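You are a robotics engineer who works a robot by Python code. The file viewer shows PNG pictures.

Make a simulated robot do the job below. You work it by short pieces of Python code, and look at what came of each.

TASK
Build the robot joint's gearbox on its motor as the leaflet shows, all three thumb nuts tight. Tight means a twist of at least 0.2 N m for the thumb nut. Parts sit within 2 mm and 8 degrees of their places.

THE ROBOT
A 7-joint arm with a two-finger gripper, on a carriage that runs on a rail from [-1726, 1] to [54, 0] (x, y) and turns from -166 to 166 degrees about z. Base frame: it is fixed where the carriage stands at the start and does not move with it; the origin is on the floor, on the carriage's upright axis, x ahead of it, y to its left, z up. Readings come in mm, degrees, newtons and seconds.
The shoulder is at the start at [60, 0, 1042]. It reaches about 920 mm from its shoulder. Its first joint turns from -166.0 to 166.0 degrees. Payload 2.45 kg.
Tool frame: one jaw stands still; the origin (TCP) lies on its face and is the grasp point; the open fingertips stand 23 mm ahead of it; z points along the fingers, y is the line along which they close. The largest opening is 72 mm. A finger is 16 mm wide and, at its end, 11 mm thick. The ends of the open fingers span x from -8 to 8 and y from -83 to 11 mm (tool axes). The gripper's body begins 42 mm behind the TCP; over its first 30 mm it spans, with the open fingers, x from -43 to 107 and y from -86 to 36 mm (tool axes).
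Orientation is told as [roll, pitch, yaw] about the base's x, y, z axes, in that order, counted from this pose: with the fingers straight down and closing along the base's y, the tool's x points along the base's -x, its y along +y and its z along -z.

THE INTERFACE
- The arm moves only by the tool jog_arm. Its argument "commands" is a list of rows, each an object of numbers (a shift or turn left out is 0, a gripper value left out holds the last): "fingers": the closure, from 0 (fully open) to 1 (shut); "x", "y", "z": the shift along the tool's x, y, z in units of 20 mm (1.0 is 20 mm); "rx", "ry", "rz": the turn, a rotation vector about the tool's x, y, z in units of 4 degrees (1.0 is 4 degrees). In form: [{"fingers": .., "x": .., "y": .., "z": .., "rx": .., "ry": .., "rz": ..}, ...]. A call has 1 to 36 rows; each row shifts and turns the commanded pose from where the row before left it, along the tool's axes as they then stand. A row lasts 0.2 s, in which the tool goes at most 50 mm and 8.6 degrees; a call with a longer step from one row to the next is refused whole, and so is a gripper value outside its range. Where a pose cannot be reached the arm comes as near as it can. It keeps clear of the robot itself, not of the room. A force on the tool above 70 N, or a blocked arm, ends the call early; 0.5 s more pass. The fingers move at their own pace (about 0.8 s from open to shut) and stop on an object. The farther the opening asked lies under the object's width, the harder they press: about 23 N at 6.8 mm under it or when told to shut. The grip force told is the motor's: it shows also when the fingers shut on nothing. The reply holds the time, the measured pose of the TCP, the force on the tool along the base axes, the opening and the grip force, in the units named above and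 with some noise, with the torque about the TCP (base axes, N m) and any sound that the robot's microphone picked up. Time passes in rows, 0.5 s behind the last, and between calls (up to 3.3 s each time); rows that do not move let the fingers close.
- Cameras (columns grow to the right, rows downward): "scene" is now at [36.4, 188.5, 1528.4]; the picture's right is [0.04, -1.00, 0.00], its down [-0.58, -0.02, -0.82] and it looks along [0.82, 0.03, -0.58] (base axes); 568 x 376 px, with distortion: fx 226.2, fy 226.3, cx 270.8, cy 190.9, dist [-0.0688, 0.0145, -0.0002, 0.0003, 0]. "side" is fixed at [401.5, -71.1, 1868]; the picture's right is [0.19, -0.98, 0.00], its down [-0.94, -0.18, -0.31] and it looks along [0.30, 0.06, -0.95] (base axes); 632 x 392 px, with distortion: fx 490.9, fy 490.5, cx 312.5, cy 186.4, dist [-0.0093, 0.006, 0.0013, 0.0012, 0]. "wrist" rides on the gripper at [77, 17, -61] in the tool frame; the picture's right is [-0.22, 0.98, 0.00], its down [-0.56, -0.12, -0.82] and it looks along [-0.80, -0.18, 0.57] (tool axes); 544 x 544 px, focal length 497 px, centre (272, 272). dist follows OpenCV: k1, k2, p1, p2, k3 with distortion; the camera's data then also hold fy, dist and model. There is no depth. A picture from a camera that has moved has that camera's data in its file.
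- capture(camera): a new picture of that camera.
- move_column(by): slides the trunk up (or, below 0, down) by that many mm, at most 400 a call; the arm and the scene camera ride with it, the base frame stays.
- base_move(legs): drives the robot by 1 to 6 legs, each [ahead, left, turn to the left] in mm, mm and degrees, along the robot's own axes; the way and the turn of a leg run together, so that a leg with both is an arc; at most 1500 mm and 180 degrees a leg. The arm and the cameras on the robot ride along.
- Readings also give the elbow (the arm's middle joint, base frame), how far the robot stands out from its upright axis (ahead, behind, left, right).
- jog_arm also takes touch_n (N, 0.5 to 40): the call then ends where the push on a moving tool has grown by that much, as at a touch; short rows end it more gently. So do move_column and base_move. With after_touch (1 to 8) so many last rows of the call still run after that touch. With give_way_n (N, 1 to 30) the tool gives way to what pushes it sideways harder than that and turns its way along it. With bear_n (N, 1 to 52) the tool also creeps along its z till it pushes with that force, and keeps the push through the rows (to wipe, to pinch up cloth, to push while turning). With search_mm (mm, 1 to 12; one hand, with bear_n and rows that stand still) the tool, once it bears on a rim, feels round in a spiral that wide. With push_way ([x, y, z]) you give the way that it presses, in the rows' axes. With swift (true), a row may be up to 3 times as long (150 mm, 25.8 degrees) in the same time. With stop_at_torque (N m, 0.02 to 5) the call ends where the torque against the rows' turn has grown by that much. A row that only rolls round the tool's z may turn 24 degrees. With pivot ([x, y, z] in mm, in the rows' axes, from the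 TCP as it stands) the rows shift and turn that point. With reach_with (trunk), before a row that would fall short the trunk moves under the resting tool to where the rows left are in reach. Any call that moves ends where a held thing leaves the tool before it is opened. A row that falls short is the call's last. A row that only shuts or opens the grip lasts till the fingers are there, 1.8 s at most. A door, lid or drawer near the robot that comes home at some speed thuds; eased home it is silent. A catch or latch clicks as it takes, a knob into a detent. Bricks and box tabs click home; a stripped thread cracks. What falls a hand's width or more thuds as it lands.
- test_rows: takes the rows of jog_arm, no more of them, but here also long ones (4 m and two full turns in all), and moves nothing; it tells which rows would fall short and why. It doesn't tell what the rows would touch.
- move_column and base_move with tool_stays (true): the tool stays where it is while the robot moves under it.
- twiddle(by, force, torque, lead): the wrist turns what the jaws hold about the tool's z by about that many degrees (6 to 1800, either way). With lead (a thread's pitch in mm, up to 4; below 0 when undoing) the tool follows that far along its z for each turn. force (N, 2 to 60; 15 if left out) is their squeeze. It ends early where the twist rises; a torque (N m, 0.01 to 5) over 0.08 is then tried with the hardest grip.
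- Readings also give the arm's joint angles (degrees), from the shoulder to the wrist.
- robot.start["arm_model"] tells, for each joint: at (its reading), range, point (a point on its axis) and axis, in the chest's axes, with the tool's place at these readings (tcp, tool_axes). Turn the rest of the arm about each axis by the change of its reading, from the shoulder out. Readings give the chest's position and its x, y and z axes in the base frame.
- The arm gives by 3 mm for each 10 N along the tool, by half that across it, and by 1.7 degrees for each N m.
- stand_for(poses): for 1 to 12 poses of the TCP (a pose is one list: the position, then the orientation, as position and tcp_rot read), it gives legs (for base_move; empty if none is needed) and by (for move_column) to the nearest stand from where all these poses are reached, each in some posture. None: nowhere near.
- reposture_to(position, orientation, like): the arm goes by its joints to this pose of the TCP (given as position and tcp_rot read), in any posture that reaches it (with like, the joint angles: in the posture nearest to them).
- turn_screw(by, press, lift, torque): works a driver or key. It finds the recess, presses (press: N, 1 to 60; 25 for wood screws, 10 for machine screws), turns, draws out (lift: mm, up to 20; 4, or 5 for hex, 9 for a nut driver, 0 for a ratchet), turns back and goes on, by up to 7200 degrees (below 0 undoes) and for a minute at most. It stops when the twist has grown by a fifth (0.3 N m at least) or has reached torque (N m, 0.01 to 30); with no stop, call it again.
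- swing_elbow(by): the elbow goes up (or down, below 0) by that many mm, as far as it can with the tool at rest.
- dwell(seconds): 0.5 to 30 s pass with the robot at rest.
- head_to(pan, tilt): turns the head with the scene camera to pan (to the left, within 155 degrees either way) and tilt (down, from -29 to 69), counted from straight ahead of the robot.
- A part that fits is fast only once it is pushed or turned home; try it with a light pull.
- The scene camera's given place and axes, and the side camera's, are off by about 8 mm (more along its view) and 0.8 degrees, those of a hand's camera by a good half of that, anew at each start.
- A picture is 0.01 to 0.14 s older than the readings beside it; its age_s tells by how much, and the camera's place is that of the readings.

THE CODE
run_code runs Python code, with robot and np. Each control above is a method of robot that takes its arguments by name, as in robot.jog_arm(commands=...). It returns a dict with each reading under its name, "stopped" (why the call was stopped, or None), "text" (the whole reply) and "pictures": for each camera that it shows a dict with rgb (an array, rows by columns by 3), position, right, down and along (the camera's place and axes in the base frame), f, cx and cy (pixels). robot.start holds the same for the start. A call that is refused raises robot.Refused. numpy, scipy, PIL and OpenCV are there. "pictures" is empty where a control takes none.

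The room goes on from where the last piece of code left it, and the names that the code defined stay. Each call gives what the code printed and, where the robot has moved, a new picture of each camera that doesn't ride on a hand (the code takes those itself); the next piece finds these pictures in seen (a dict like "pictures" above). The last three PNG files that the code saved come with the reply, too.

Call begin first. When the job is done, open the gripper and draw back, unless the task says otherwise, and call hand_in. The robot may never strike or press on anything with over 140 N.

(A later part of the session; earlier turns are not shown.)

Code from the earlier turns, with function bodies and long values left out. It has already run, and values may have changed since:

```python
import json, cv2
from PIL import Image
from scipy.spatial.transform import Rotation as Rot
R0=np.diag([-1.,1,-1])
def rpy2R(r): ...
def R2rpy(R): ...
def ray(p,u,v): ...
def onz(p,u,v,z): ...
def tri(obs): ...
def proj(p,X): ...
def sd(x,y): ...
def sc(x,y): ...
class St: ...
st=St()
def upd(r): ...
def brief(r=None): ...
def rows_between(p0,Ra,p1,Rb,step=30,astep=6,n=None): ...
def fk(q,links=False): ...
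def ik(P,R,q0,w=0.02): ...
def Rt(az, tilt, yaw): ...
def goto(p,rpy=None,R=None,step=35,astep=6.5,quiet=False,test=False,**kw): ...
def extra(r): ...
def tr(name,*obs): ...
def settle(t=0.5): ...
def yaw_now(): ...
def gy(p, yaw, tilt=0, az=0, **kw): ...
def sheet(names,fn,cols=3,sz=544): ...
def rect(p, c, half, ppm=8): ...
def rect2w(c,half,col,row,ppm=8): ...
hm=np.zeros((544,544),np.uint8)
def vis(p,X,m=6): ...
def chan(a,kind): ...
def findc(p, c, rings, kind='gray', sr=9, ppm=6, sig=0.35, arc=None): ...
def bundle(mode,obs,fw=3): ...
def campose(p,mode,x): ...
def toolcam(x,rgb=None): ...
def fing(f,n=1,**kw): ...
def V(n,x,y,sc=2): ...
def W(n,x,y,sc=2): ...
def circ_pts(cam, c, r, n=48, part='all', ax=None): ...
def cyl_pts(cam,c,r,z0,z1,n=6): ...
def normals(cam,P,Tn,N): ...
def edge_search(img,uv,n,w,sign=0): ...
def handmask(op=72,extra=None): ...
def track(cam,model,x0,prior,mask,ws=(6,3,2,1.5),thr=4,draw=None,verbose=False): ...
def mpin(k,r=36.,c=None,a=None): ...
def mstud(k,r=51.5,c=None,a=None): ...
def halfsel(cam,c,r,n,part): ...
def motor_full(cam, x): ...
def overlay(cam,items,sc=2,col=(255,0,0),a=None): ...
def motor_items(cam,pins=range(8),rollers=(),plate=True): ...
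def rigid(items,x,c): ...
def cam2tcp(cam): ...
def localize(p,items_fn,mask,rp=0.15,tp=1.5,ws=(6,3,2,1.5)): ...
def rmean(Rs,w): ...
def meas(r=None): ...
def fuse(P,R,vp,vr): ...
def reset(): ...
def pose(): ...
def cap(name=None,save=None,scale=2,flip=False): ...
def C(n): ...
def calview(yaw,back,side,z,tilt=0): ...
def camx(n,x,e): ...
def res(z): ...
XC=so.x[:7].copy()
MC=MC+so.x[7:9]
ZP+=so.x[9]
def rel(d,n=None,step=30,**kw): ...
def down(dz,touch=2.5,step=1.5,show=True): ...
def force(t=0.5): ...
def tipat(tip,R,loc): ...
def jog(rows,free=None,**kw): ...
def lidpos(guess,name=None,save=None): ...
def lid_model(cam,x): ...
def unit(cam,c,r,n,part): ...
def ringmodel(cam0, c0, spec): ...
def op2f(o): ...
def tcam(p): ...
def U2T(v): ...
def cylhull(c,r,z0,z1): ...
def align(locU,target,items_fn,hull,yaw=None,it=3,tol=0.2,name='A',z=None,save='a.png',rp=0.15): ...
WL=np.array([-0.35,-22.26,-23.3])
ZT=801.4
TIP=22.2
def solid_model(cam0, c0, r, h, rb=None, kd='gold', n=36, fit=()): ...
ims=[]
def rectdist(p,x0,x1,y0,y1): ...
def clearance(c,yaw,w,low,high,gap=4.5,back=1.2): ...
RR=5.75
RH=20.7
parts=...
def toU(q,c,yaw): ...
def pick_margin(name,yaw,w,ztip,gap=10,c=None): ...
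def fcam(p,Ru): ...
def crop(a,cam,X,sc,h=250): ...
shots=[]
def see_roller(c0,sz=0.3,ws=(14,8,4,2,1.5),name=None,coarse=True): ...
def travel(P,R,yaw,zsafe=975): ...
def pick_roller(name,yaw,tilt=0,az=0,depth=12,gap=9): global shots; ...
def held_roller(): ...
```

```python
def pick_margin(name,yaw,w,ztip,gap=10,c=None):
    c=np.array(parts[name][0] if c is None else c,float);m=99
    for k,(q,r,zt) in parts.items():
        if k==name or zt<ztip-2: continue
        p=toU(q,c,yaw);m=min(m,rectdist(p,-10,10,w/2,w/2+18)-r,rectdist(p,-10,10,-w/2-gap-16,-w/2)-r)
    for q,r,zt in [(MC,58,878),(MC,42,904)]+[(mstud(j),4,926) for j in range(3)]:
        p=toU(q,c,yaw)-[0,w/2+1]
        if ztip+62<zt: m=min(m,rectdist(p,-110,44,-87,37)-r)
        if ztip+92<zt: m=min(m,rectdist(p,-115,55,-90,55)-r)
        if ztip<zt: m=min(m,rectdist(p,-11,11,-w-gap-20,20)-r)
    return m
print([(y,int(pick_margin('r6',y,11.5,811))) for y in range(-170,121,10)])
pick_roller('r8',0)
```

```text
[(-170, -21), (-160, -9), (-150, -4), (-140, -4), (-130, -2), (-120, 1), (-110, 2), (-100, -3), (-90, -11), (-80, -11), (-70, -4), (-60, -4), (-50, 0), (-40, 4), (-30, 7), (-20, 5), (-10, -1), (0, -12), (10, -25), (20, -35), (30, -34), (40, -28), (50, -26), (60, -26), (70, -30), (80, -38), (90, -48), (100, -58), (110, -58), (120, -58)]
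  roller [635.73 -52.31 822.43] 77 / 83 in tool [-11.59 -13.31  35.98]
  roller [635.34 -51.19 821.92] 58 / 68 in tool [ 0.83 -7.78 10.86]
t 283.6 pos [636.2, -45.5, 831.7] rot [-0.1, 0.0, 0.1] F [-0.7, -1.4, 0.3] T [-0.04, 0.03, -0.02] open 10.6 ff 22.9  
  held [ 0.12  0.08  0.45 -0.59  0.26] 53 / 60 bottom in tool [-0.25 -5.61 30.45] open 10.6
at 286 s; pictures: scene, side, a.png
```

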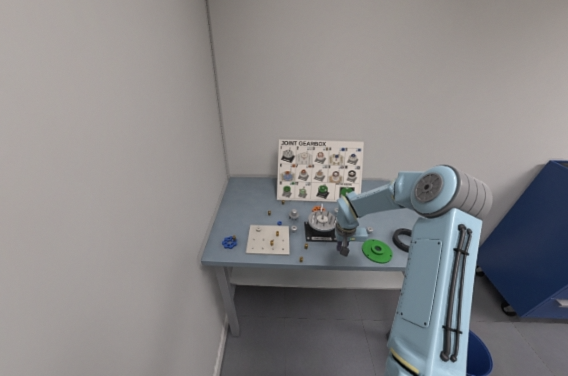

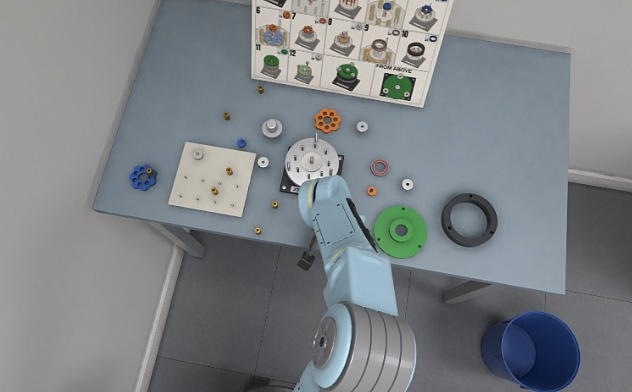

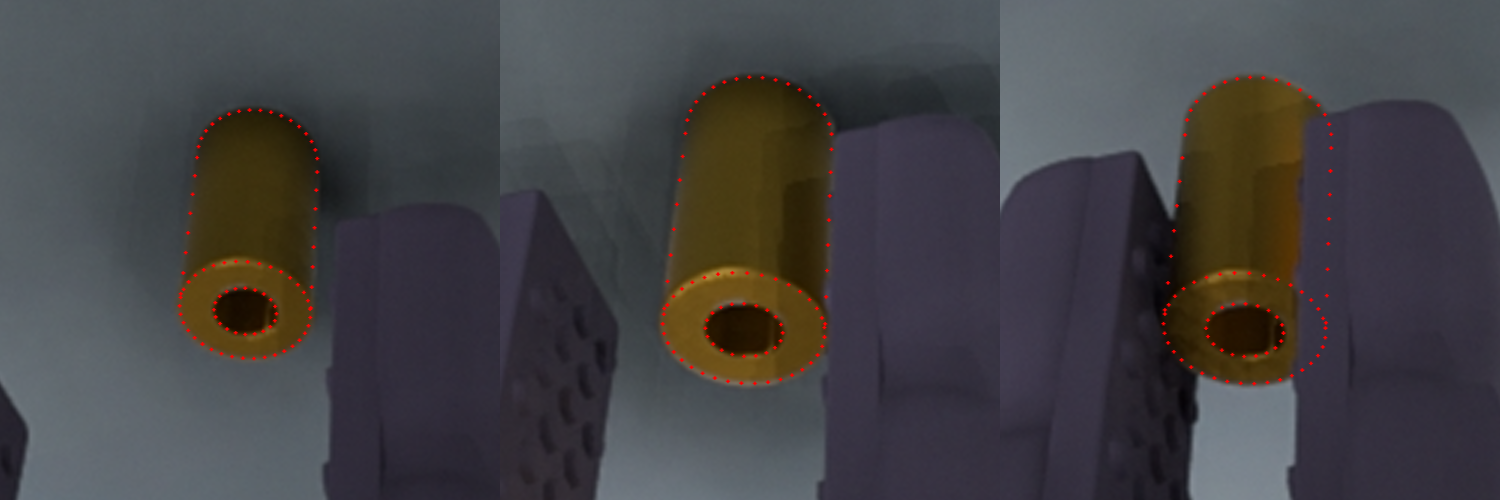

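```python
done=[]
def pin_clear(k,yaw):
    low=[(mpin(j),5.75 if j in done else 2.5) for j in range(8) if j!=k]+[(MC,4.5)];high=[(mstud(j),3) for j in range(3)]
    return clearance(mpin(k),yaw,11.5,low,high)
def items_now(cam):
    return motor_items(cam,[k for k in range(8) if k not in done],done)
def T2U(v): return R0@np.array(v,float)
def hull_T(a,b,r):
    a=np.array(a);b=np.array(b);d=(b-a)/np.linalg.norm(b-a);e1=np.cross(d,[0,1,0]);e1/=np.linalg.norm(e1);e2=np.cross(d,e1)
    return [c+r*(np.cos(t)*e1+np.sin(t)*e2) for c in(a,b) for t in np.linspace(0,2*np.pi,16)]
def align(locT,target,items_fn,hull,it=3,tol=0.45,name='A',z=None,rp=0.15,gain=.8,show=True):
    for i in range(it):
        settle();p=cap(name);mask=handmask(st.r['opening'],hull)
        c2,x,info=localize(p,items_fn,mask,rp=rp)
        P,R=cam2tcp(c2);Q=P+R@locT;e=np.array(target[:2])-Q[:2]
        print('  held at',Q,'err',e,'rpy',R2rpy(R),'corr',x[:3],'inl',info['inl'],'/',info['n'])
        if info['inl']<20 or np.linalg.norm(x[:3])>4: 
            Image.fromarray(overlay(c2,items_fn(c2))).save('b.png');raise RuntimeError('poor localisation')
        st.P,st.R=P,R;st.vp=.1;st.vr=.005
        if np.linalg.norm(e)<tol or i==it-1: break
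        rel([gain*e[0],gain*e[1],0 if z is None else z-Q[2]],free=True)
    if show: Image.fromarray(overlay(c2,items_fn(c2))).save('b.png')
    return Q,e,c2
def place_roller(k,yaw):
    h=st.hold;R=Rot.from_euler('z',yaw-h['yaw'],degrees=True).as_matrix()@h['Ru'];t=mpin(k)
    hull=hull_T(h['bot'],h['topT'],6.5)
    travel(np.array([*t,930])-R@h['bot'],R,yaw,zsafe=985)
    Q,e,_=align(h['bot'],t,items_now,hull,it=2,tol=.8,show=False)
    goto(np.array([*t,902])-R@h['bot'],R=R,step=5,quiet=True)
    Q,e,_=align(h['bot'],t,items_now,hull,it=4,z=902)
    return insert_roller(k)
def insert_roller(k):
    h=st.hold;z0=(st.P+st.R@h['bot'])[2]
    r=down(z0-893,touch=4,step=.8,show=False);z=(st.P+st.R@h['bot'])[2];print('  z',z,r['wrist_force'],r['stopped'])
    if r['stopped']: return False
    r=down(z-879,touch=5,step=2,show=False);z=(st.P+st.R@h['bot'])[2];print('  z',z,r['wrist_force'],r['stopped'])
    if r['stopped']: return False
    r=down(z-ZP+2.5,touch=3,step=.6,show=False);z=(st.P+st.R@h['bot'])[2];print('  z',z,force(),r['stopped'] is not None)
    return True
def release_roller(k):
    fing(op2f(15.5),2);rel(st.R[:,1]*1.3);rel([0,0,18],n=5);rel([0,0,32],n=3);done.append(k);brief();cap('rel','c.png',1.3)
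for k in(0,3,5): print(k,[(y,round(float(pin_clear(k,y)),1)) for y in range(-180,151,5) if pin_clear(k,y)>2])
```

```text
0 [(5, 2.1), (10, 2.7)]
3 [(-125, 2.0), (-120, 2.9), (-115, 3.7), (-110, 4.4), (-105, 4.9), (-100, 4.8), (-95, 4.0), (-90, 3.8), (-85, 4.3), (-80, 5.0), (-75, 5.1), (-70, 4.6), (-65, 4.0), (-60, 3.2), (-55, 2.3), (55, 2.0), (60, 2.9), (65, 3.7), (70, 4.4), (75, 4.9), (80, 3.8), (85, 2.0), (105, 2.1), (110, 2.3), (115, 2.3), (120, 2.1)]
5 [(-125, 2.4), (-120, 3.2), (-115, 4.0), (-110, 4.6), (-105, 5.1), (-100, 4.9), (-95, 4.3), (-90, 3.8), (-85, 4.0), (-80, 4.9), (-75, 4.9), (-70, 4.4), (-65, 3.7), (-60, 2.9), (-55, 2.0), (60, 2.1), (65, 2.3), (70, 2.3), (75, 2.1), (95, 2.1), (100, 3.8), (105, 4.9), (110, 4.4), (115, 3.7), (120, 2.9), (125, 2.0)]
at 286 s; pictures: none, as the robot has not moved
```

```python
parts.pop('r8')
ok=place_roller(0,8);print(ok)
if ok: release_roller(0)
else: cap('x','c.png')
```

```text
held at [805.44   4.5  930.34] err [-0.19  0.31] rpy [0.03 0.1  8.08] corr [-0.27  0.11 -0.05] inl 40 / 46
  held at [805.49   5.7  901.93] err [-0.24 -0.89] rpy [0.06 0.03 8.09] corr [-0.16 -0.46  0.04] inl 56 / 61
  held at [805.51   5.7  901.99] err [-0.25 -0.88] rpy [0.07 0.07 8.11] corr [-0.31 -0.5   0.13] inl 55 / 58
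  held at [805.55   4.71 901.94] err [-0.3  0.1] rpy [0.07 0.08 8.1 ] corr [-0.13  0.36  0.08] inl 57 / 60
  z 893.2000322004949 [-0.8, 0.2, -0.3] None
  z 879.0182974423747 [1.3, 2.2, -0.4] None
  z 876.8958182453594 [ 0.12 -0.08  0.29] True
True
t 305.1 pos [802.7, 11.5, 956.2] rot [0.2, 0.0, 8.0] F [0.2, -0.3, 0.1] T [0.01, 0.01, -0.01] open 15.8 ff 0.0
at 305 s; pictures: scene, side, b.png, c.png
```

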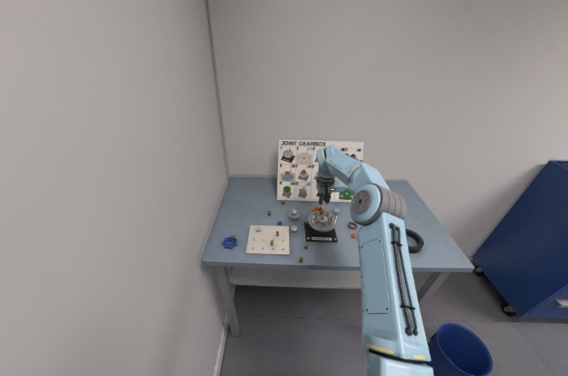

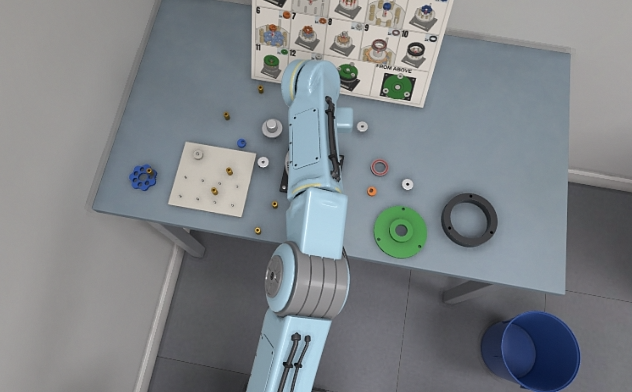

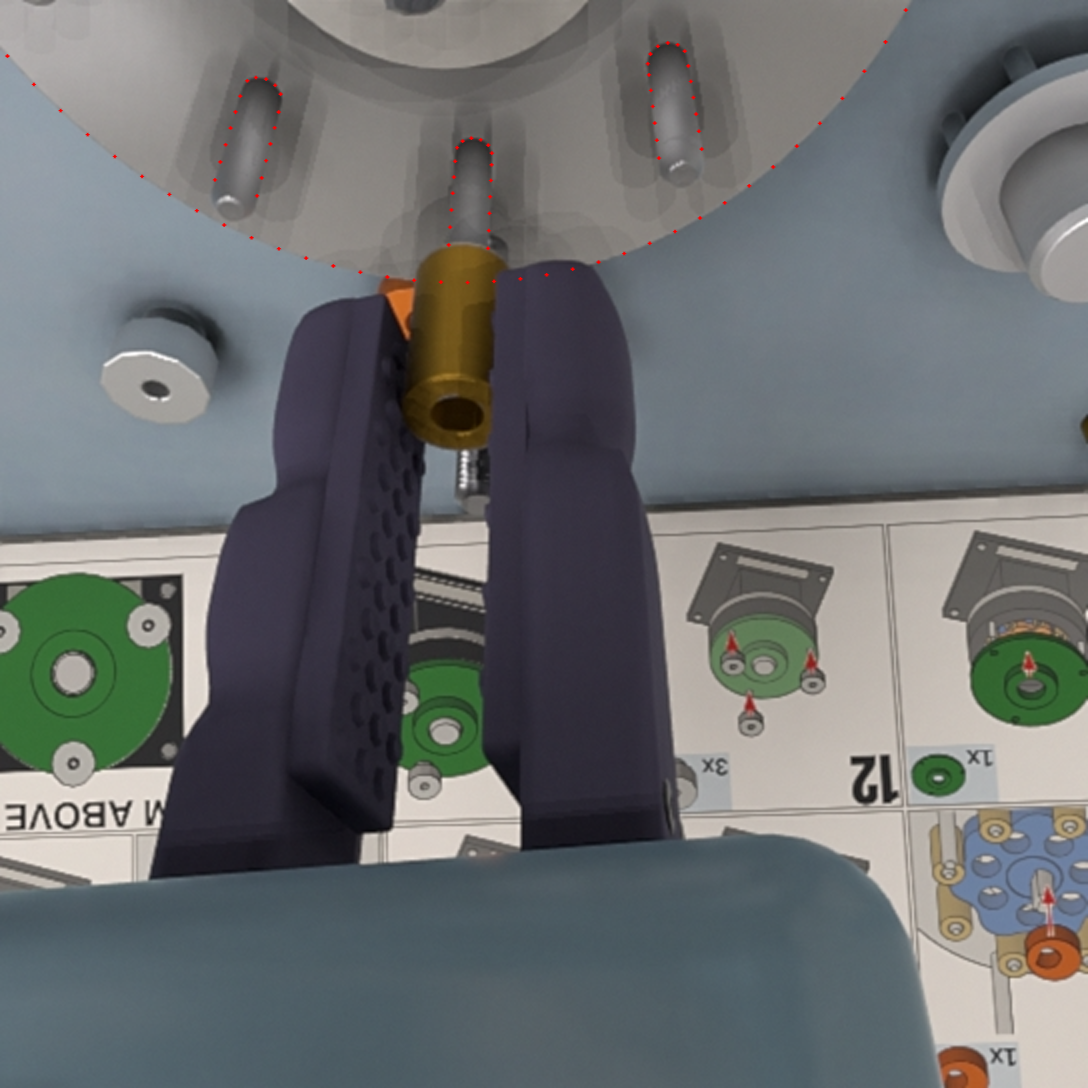

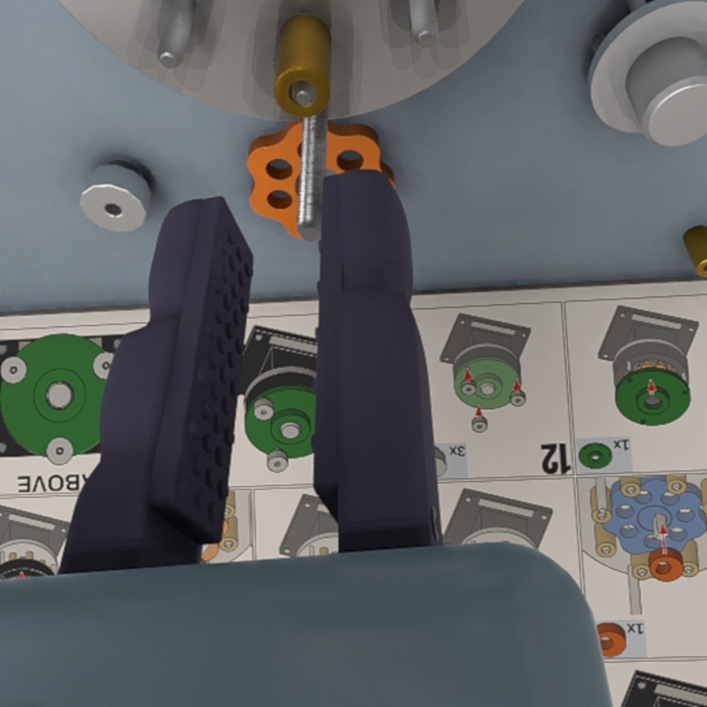

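```python
pick_roller('r6',-30,depth=11);parts.pop('r6')
ok=place_roller(5,-77);print(ok)
if ok: release_roller(5)
else: cap('x','c.png')
```

```text
roller [679.28  71.41 821.76] 82 / 86 in tool [-12.61 -14.36  36.71]
  roller [679.08  71.92 822.64] 63 / 66 in tool [ 0.48 -8.68 10.15]
t 315.7 pos [681.6, 76.8, 833.3] rot [0.1, 0.4, -29.9] F [0.1, 0.1, 0.9] T [0.0, 0.01, -0.03] open 10.8 ff 22.9  
  held [-0.11  0.1  -0.07 -0.5   0.03] 55 / 57 bottom in tool [-0.   -5.65 31.97] open 10.8
  held at [743.79 -21.63 930.64] err [-0.    1.02] rpy [  0.04   0.04 -77.07] corr [ 0.27  0.22 -0.81] inl 75 / 78
  held at [743.78 -20.59 930.67] err [ 0.01 -0.02] rpy [  0.03   0.05 -77.08] corr [ 0.29 -0.23  0.03] inl 77 / 80
  held at [744.16 -21.45 902.32] err [-0.37  0.84] rpy [ -0.01   0.06 -77.03] corr [-0.23  0.36 -0.28] inl 81 / 84
  held at [744.15 -20.49 902.29] err [-0.37 -0.13] rpy [ -0.04   0.08 -77.04] corr [-0.04 -0.42 -0.36] inl 81 / 81
  z 892.718706160878 [0.7, -0.3, -0.7] None
  z 878.6871207985776 [0.3, 0.3, 0.3] None
  z 877.5431561001037 [0.1  0.22 0.18] True
True
t 336.4 pos [750.4, -19.7, 958.2] rot [-0.1, 0.1, -77.0] F [-0.3, -0.4, 0.2] T [-0.01, 0.0, -0.04] open 15.8 ff 0.0
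at 336 s; pictures: scene, side, a.png, b.png, c.png
```

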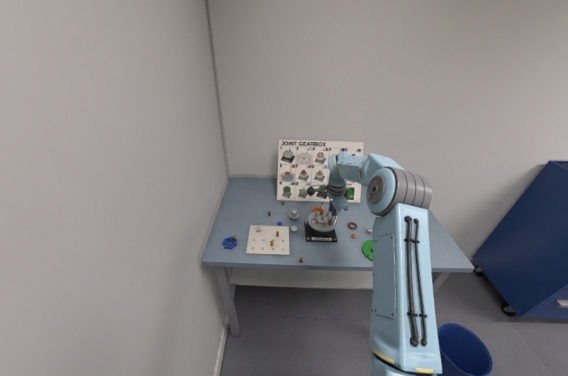

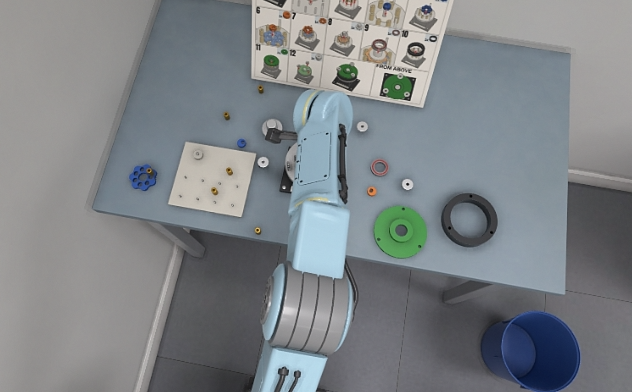

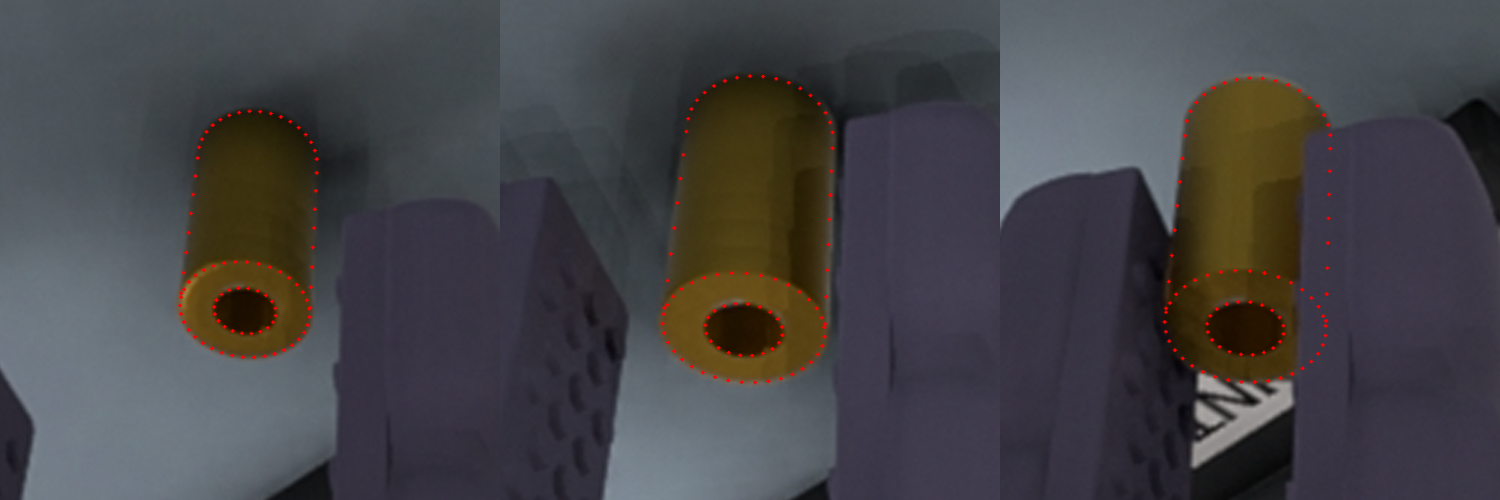

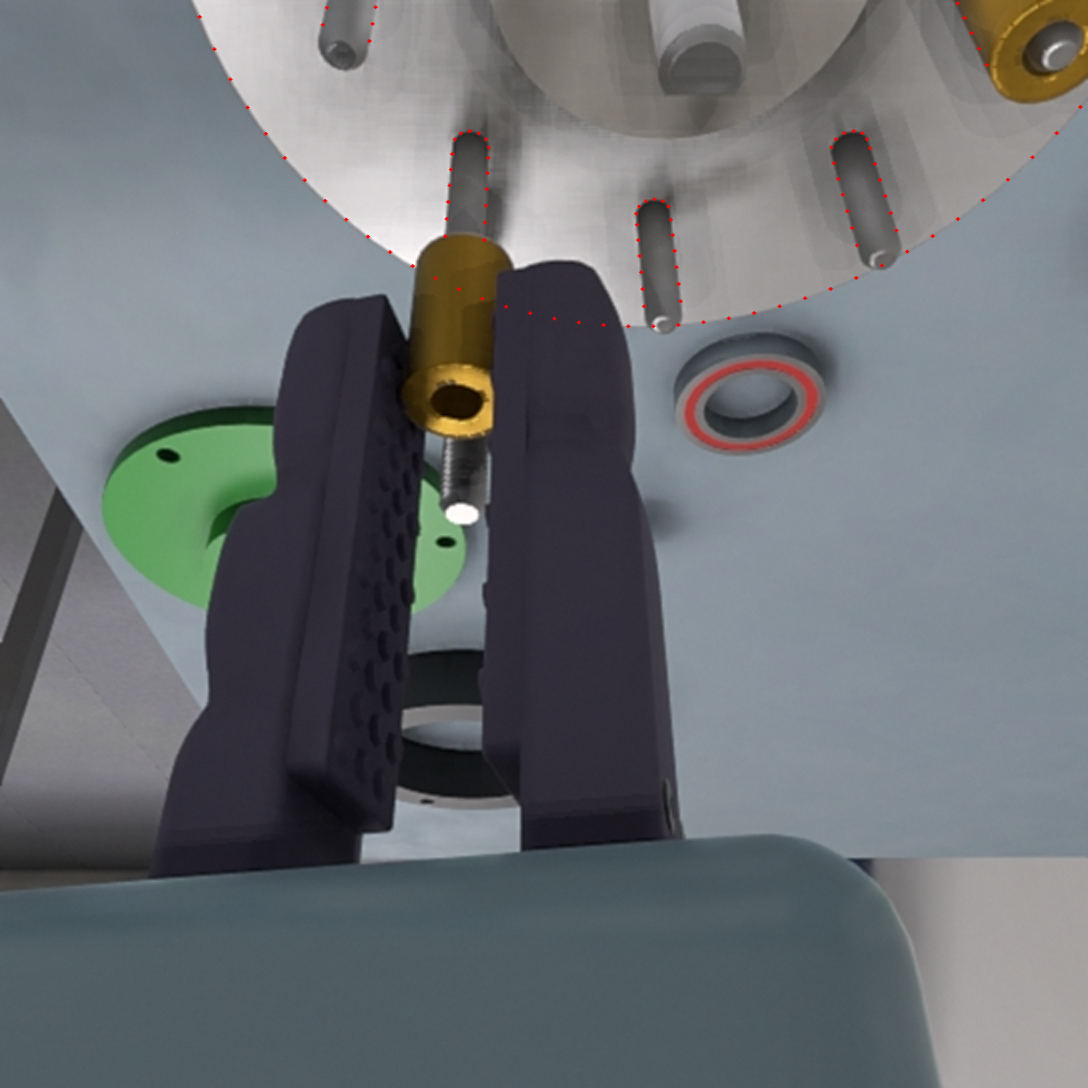

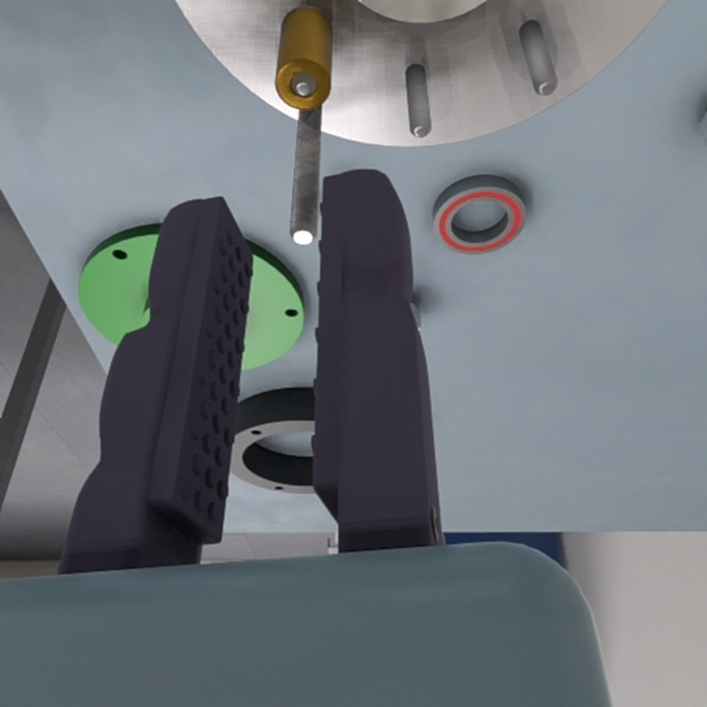

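```python
pick_roller('r7',-30);parts.pop('r7')
ok=place_roller(3,-103);print(ok)
if ok:
    release_roller(3)
    travel([640,290,930],Rt(0,0,20),20);fing(0);settle();cap('B1','b.png')
else: cap('x','c.png')
```

```text
roller [614.38  96.35 822.45] 71 / 74 in tool [-12.02 -12.63  35.15]
  roller [614.26  96.54 822.26] 72 / 76 in tool [ 0.29 -9.2  10.33]
t 347.1 pos [617.5, 101.8, 833.4] rot [0.0, -0.1, -30.1] F [0.4, -1.0, -0.1] T [-0.05, -0.02, 0.02] open 10.5 ff 22.4  
  held [ 0.27  0.34  0.28 -0.08  0.08] 55 / 58 bottom in tool [-0.18 -5.4  30.91] open 10.5
  held at [743.47  29.87 930.91] err [0.34 0.43] rpy [   0.06    0.04 -102.96] corr [ 0.53 -0.04 -0.3 ] inl 106 / 108
  held at [743.5   30.2  901.99] err [0.31 0.1 ] rpy [  -0.07   -0.06 -102.98] corr [ 0.43  0.05 -0.02] inl 94 / 97
  z 892.98370811323 [0.2, 0.5, -0.5] None
  z 878.9950970969729 [-0.5, -0.2, -0.5] None
  z 877.2066540337797 [-0.14  0.14  0.26] True
True
t 367.6 pos [749.7, 30.0, 956.7] rot [-0.1, -0.1, -103.1] F [0.0, -0.2, 0.4] T [-0.03, 0.01, 0.02] open 15.0 ff 0.0
at 375 s; pictures: scene, side, a.png, c.png, b.png
```

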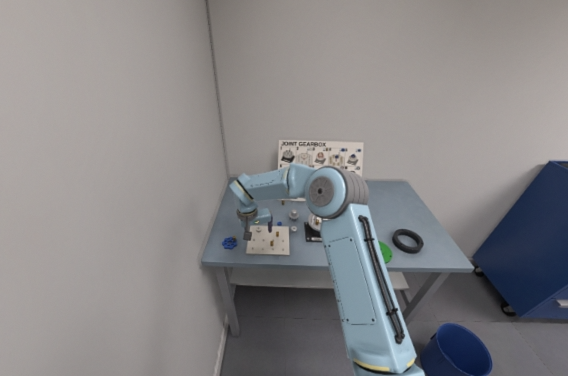

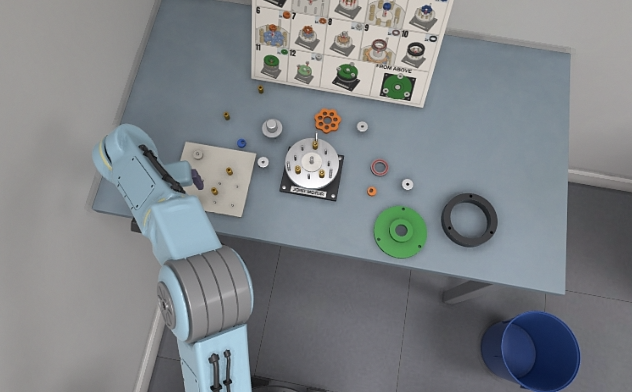

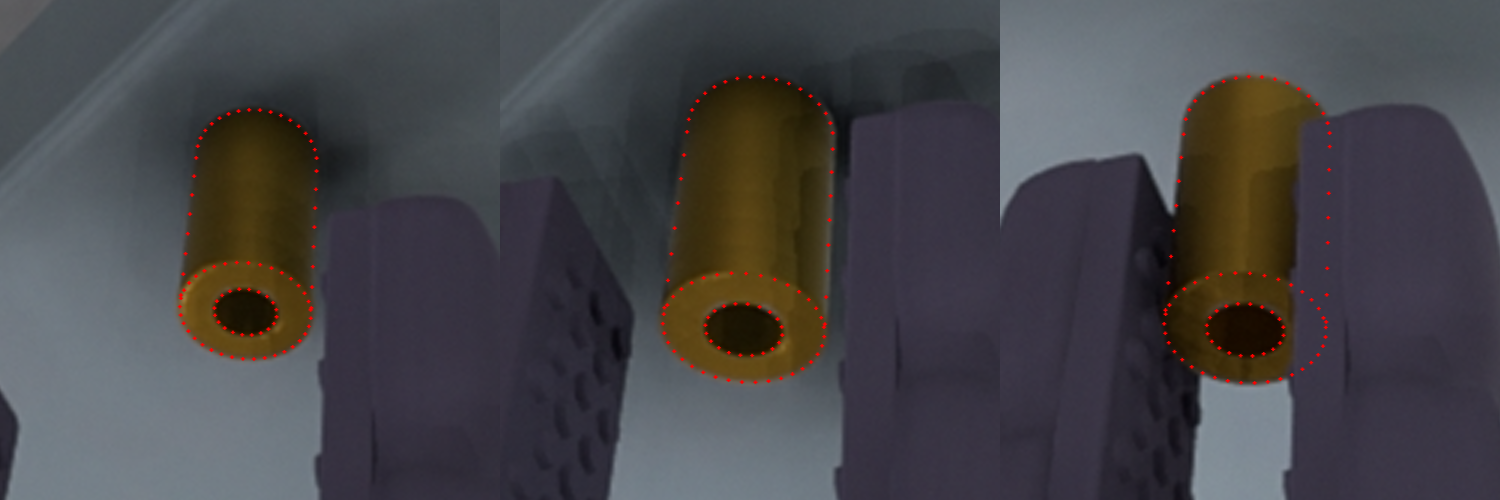

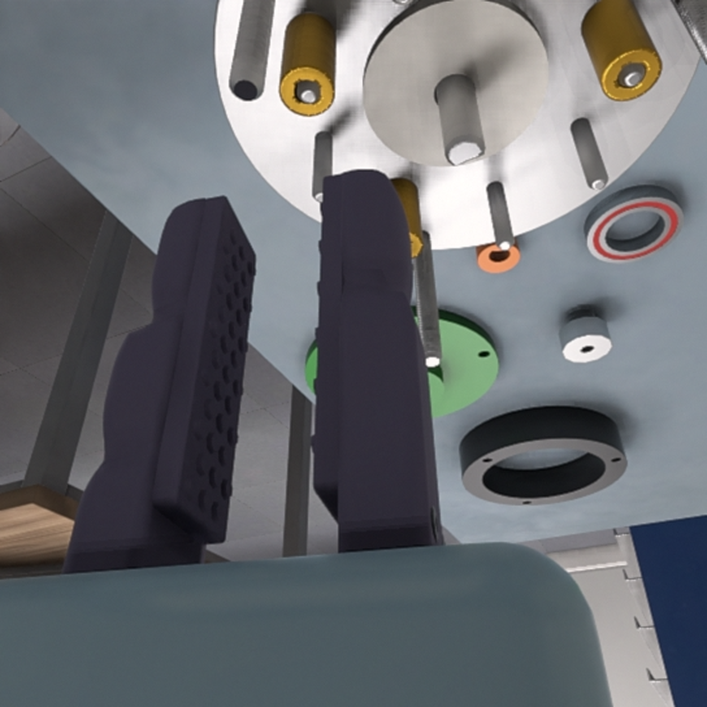

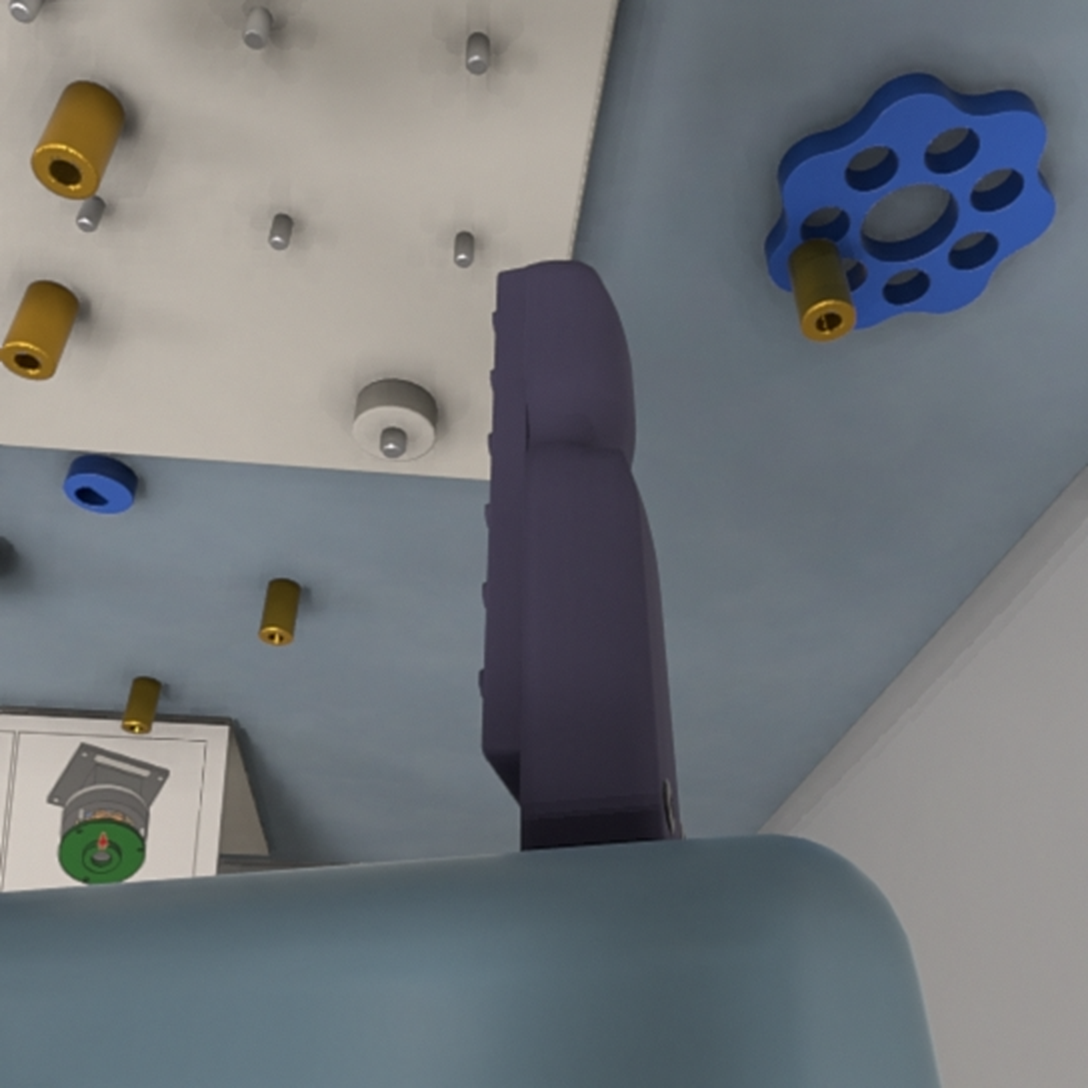

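```python
print('wall',onz(*V('B1',760,832),ZT),onz(*V('B1',1088,460),ZT))
print('table edge',onz(*V('B1',790,800),ZT))
tr('r5',V('B1',828,321),V('S3',17,594))
tr('r4',V('B1',65,172),V('S2',37,637))
tr('r3',V('B1',27,361),V('S2',47,479),V('S4',429,826))
tr('r2',V('B1',276,636),V('S4',218,390))
tr('r1',V('B1',137,726),V('S4',370,39))
tr('peg',V('B1',465,261),V('S3',273,534))
tr('ped',V('B1',392,447),V('S3',259,341))
print('bdisc',onz(*V('B1',909,222),809.3))
print(st.r['text'])
P,R,Lk=fk(st.r['joint angles'],True);print(Lk)
```

```text
wall [1112.1   479.46  801.4 ] [772.26 476.64 801.4 ]
table edge [1059.91  479.98  801.4 ]
r5 [702.64 364.25 830.66] [0.04 0.04]
r4 [684.39 210.44 830.6 ] [0.22 0.22]
r3 [736.33 188.57 830.42] [0.3  0.7  0.52]
r2 [873.38 229.49 821.62] [0.12 0.12]
r1 [957.73 165.39 820.72] [0.17 0.17]
peg [706.99 284.87 816.69] [0.51 0.51]
ped [763.63 270.08 824.42] [0.25 0.25]
bdisc [690.98 382.24 809.3 ]
t: 375.2
position: [639.3, 289.9, 931.2]
tcp_rot: [0.0, -0.1, 19.8]
wrist_force: [0.4, 0.5, -0.3]
mean force: [0.11, -0.23, -0.1]
torque: [0.01, 0.01, 0.0]
opening: 71.8
finger_force: 0.1
joint angles: [-8.7, 51.0, 36.0, 80.4, -51.2, 69.4, 12.3]
elbow: [440.7, 73.9, 1253.3]
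trunk travel left (down, up): [-502.0, 88.0]
robot x, y, heading: [48.6, -2.7, 0.0]
stands out: [650.0, 1987.0, 354.0, 218.0]
chest position: [52.1, 0.3, 1019.8]
chest axes: [[1.0, 0.0, 0.0], [0.0, 1.0, 0.0], [0.0, 0.0, 1.0]]
head pan, tilt: [2.3, 35.3]
[array([112.1,   0.3, 851.4]), array([ 112.1,    0.3, 1019.8]), array([ 205.62,   14.57, 1096.42]), array([ 439.75,   73.17, 1251.24]), array([ 521.74,  142.84, 1225.56]), array([ 640.03,  290.15, 1112.1 ]), array([ 639.89,  290.16, 1042.1 ])]
at 375 s; pictures: none, as the robot has not moved
```

```python
parts['r3']=([736.3,188.6],6,830.4);parts['r4']=([684.4,210.4],6,830.4);parts['r5']=([702.6,364.3],6,830.4);parts['bdisc']=([691,382.2],33,809.3);parts['ped']=([763.6,270],11,825)
pick_roller('r4',-20,depth=10.5);parts.pop('r4')
print(pin_clear(4,-90))
ok=place_roller(4,-90);print(ok)
if ok: release_roller(4)
else: cap('x','c.png')
```

```text
roller [684.79 209.39 829.27] 72 / 75 in tool [-12.68 -13.41  37.72]
  roller [684.33 209.24 830.28] 68 / 68 in tool [ 0.63 -9.73 10.58]
t 386.5 pos [686.0, 215.1, 841.9] rot [0.1, 0.1, -19.6] F [0.5, -0.8, -0.3] T [-0.01, -0.02, 0.02] open 10.6 ff 23.2  
  held [ 0.67 -0.   -0.59  0.78  0.46] 52 / 58 bottom in tool [-0.52 -5.66 32.91] open 10.6
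11.201509773301261
  held at [733.67   5.8  930.79] err [-0.42 -0.96] rpy [ -0.02   0.05 -90.03] corr [-0.14 -0.71 -0.69] inl 88 / 90
  held at [733.73   4.88 930.77] err [-0.48 -0.03] rpy [ -0.02   0.04 -90.06] corr [-0.22 -0.01  0.06] inl 87 / 93
  held at [732.83   5.   902.25] err [ 0.42 -0.16] rpy [ -0.06  -0.01 -89.97] corr [ 0.14 -0.29 -0.43] inl 83 / 83
  z 892.6107024323298 [-0.1, 0.0, 0.3] None
  z 878.7485164705344 [0.1, 0.6, -1.1] None
  z 876.7242959560723 [-0.08  0.13  0.28] True
True
t 409.0 pos [738.8, 5.5, 957.9] rot [-0.1, 0.0, -90.0] F [-0.7, -0.9, -0.1] T [-0.02, 0.02, -0.03] open 15.7 ff 0.2
at 409 s; pictures: scene, side, a.png, b.png, c.png
```

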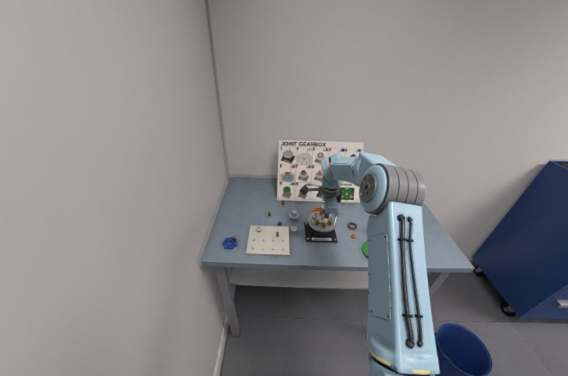

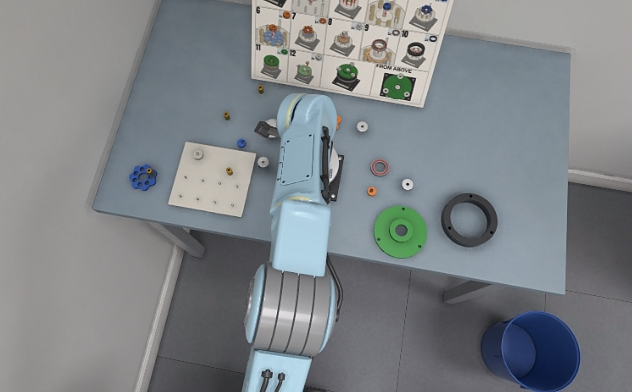

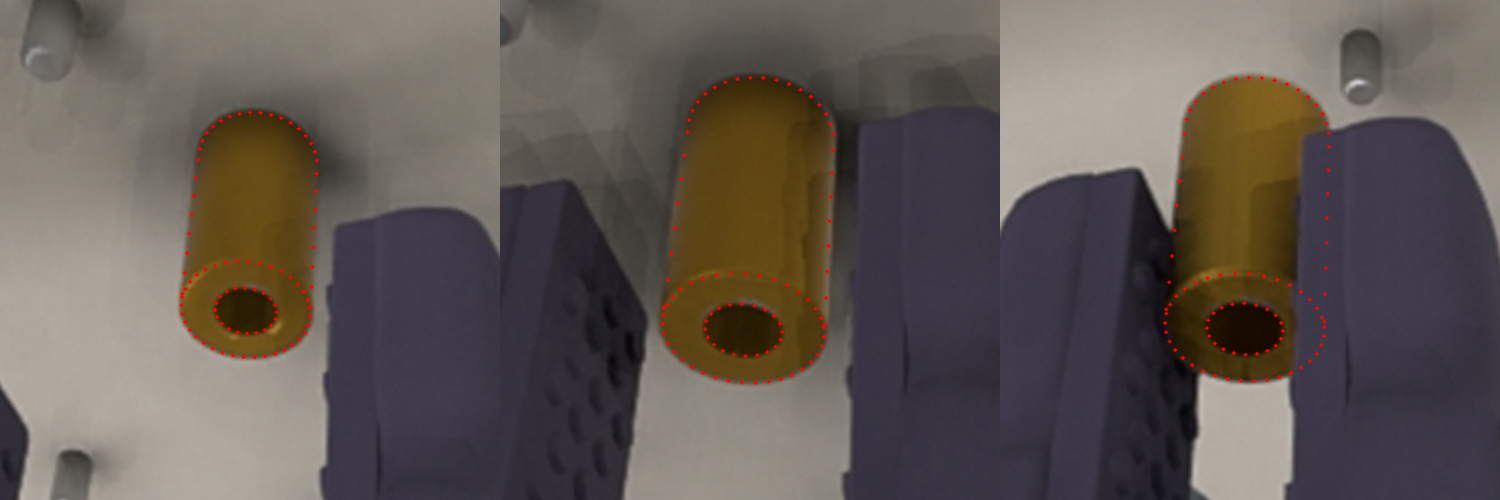

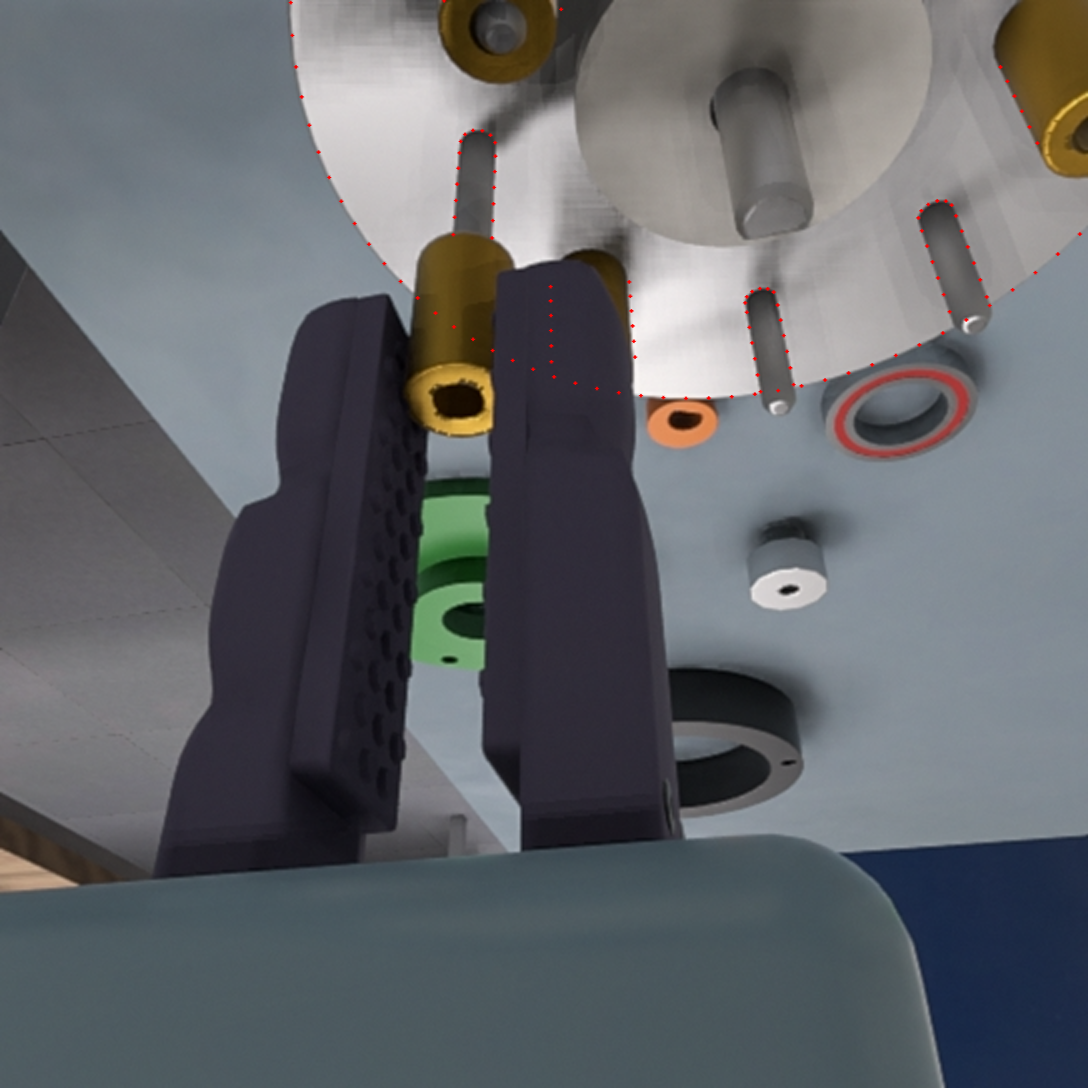

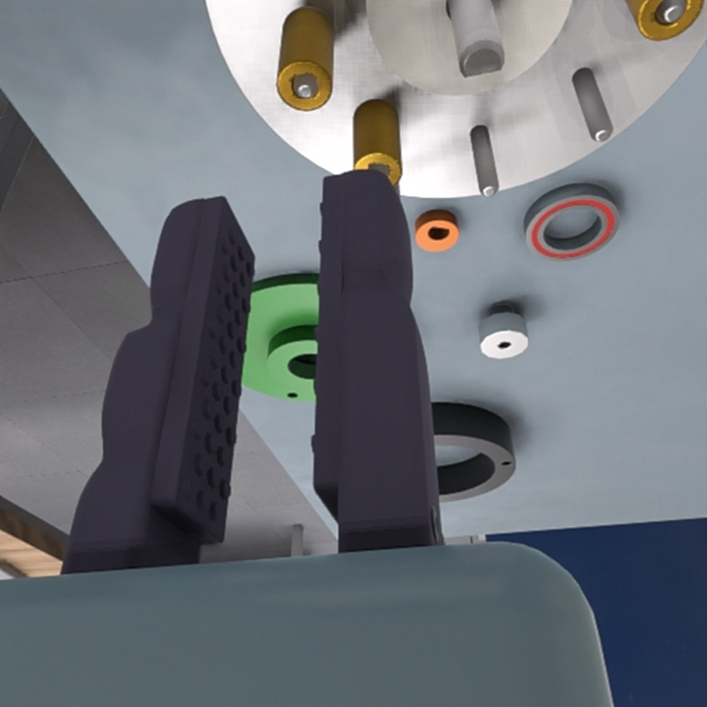

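```python
pick_roller('r3',-20,depth=10.5);parts.pop('r3')
print(pin_clear(2,0))
ok=place_roller(2,0);print(ok)
if ok: release_roller(2)
else: cap('x','c.png')
```

```text
roller [736.06 187.36 829.54] 73 / 76 in tool [-12.56 -15.11  36.17]
  roller [736.15 188.06 829.59] 60 / 60 in tool [ 0.69 -8.74 11.73]
t 420.5 pos [739.3, 194.2, 841.2] rot [-0.3, -0.2, -20.1] F [-0.1, -1.4, 0.3] T [0.01, -0.02, 0.0] open 10.2 ff 22.9  
  held [-0.2   0.3   0.46  0.03  0.46] 57 / 62 bottom in tool [ 0.2  -5.35 31.94] open 10.2
8.749996961452347
  held at [769.35  41.34 929.91] err [-0.08 -0.51] rpy [-0.31 -0.13 -0.01] corr [ 0.13 -0.53  0.38] inl 75 / 78
  held at [770.53  40.1  902.06] err [-1.27  0.73] rpy [ 0.18  0.03 -0.38] corr [-1.06  0.27  0.01] inl 44 / 46
  held at [769.53  41.06 901.96] err [-0.27 -0.23] rpy [ 0.13  0.04 -0.36] corr [-0.11 -0.36  0.39] inl 45 / 47
  z 897.0679021526548 [0.5, -0.5, -0.5] stopped in row 10: the force on the tool changed by as much as was asked; the commanded pose now lies on the row's line, as far along as the tool got
False
at 433 s; pictures: scene, side, a.png, b.png, c.png
```

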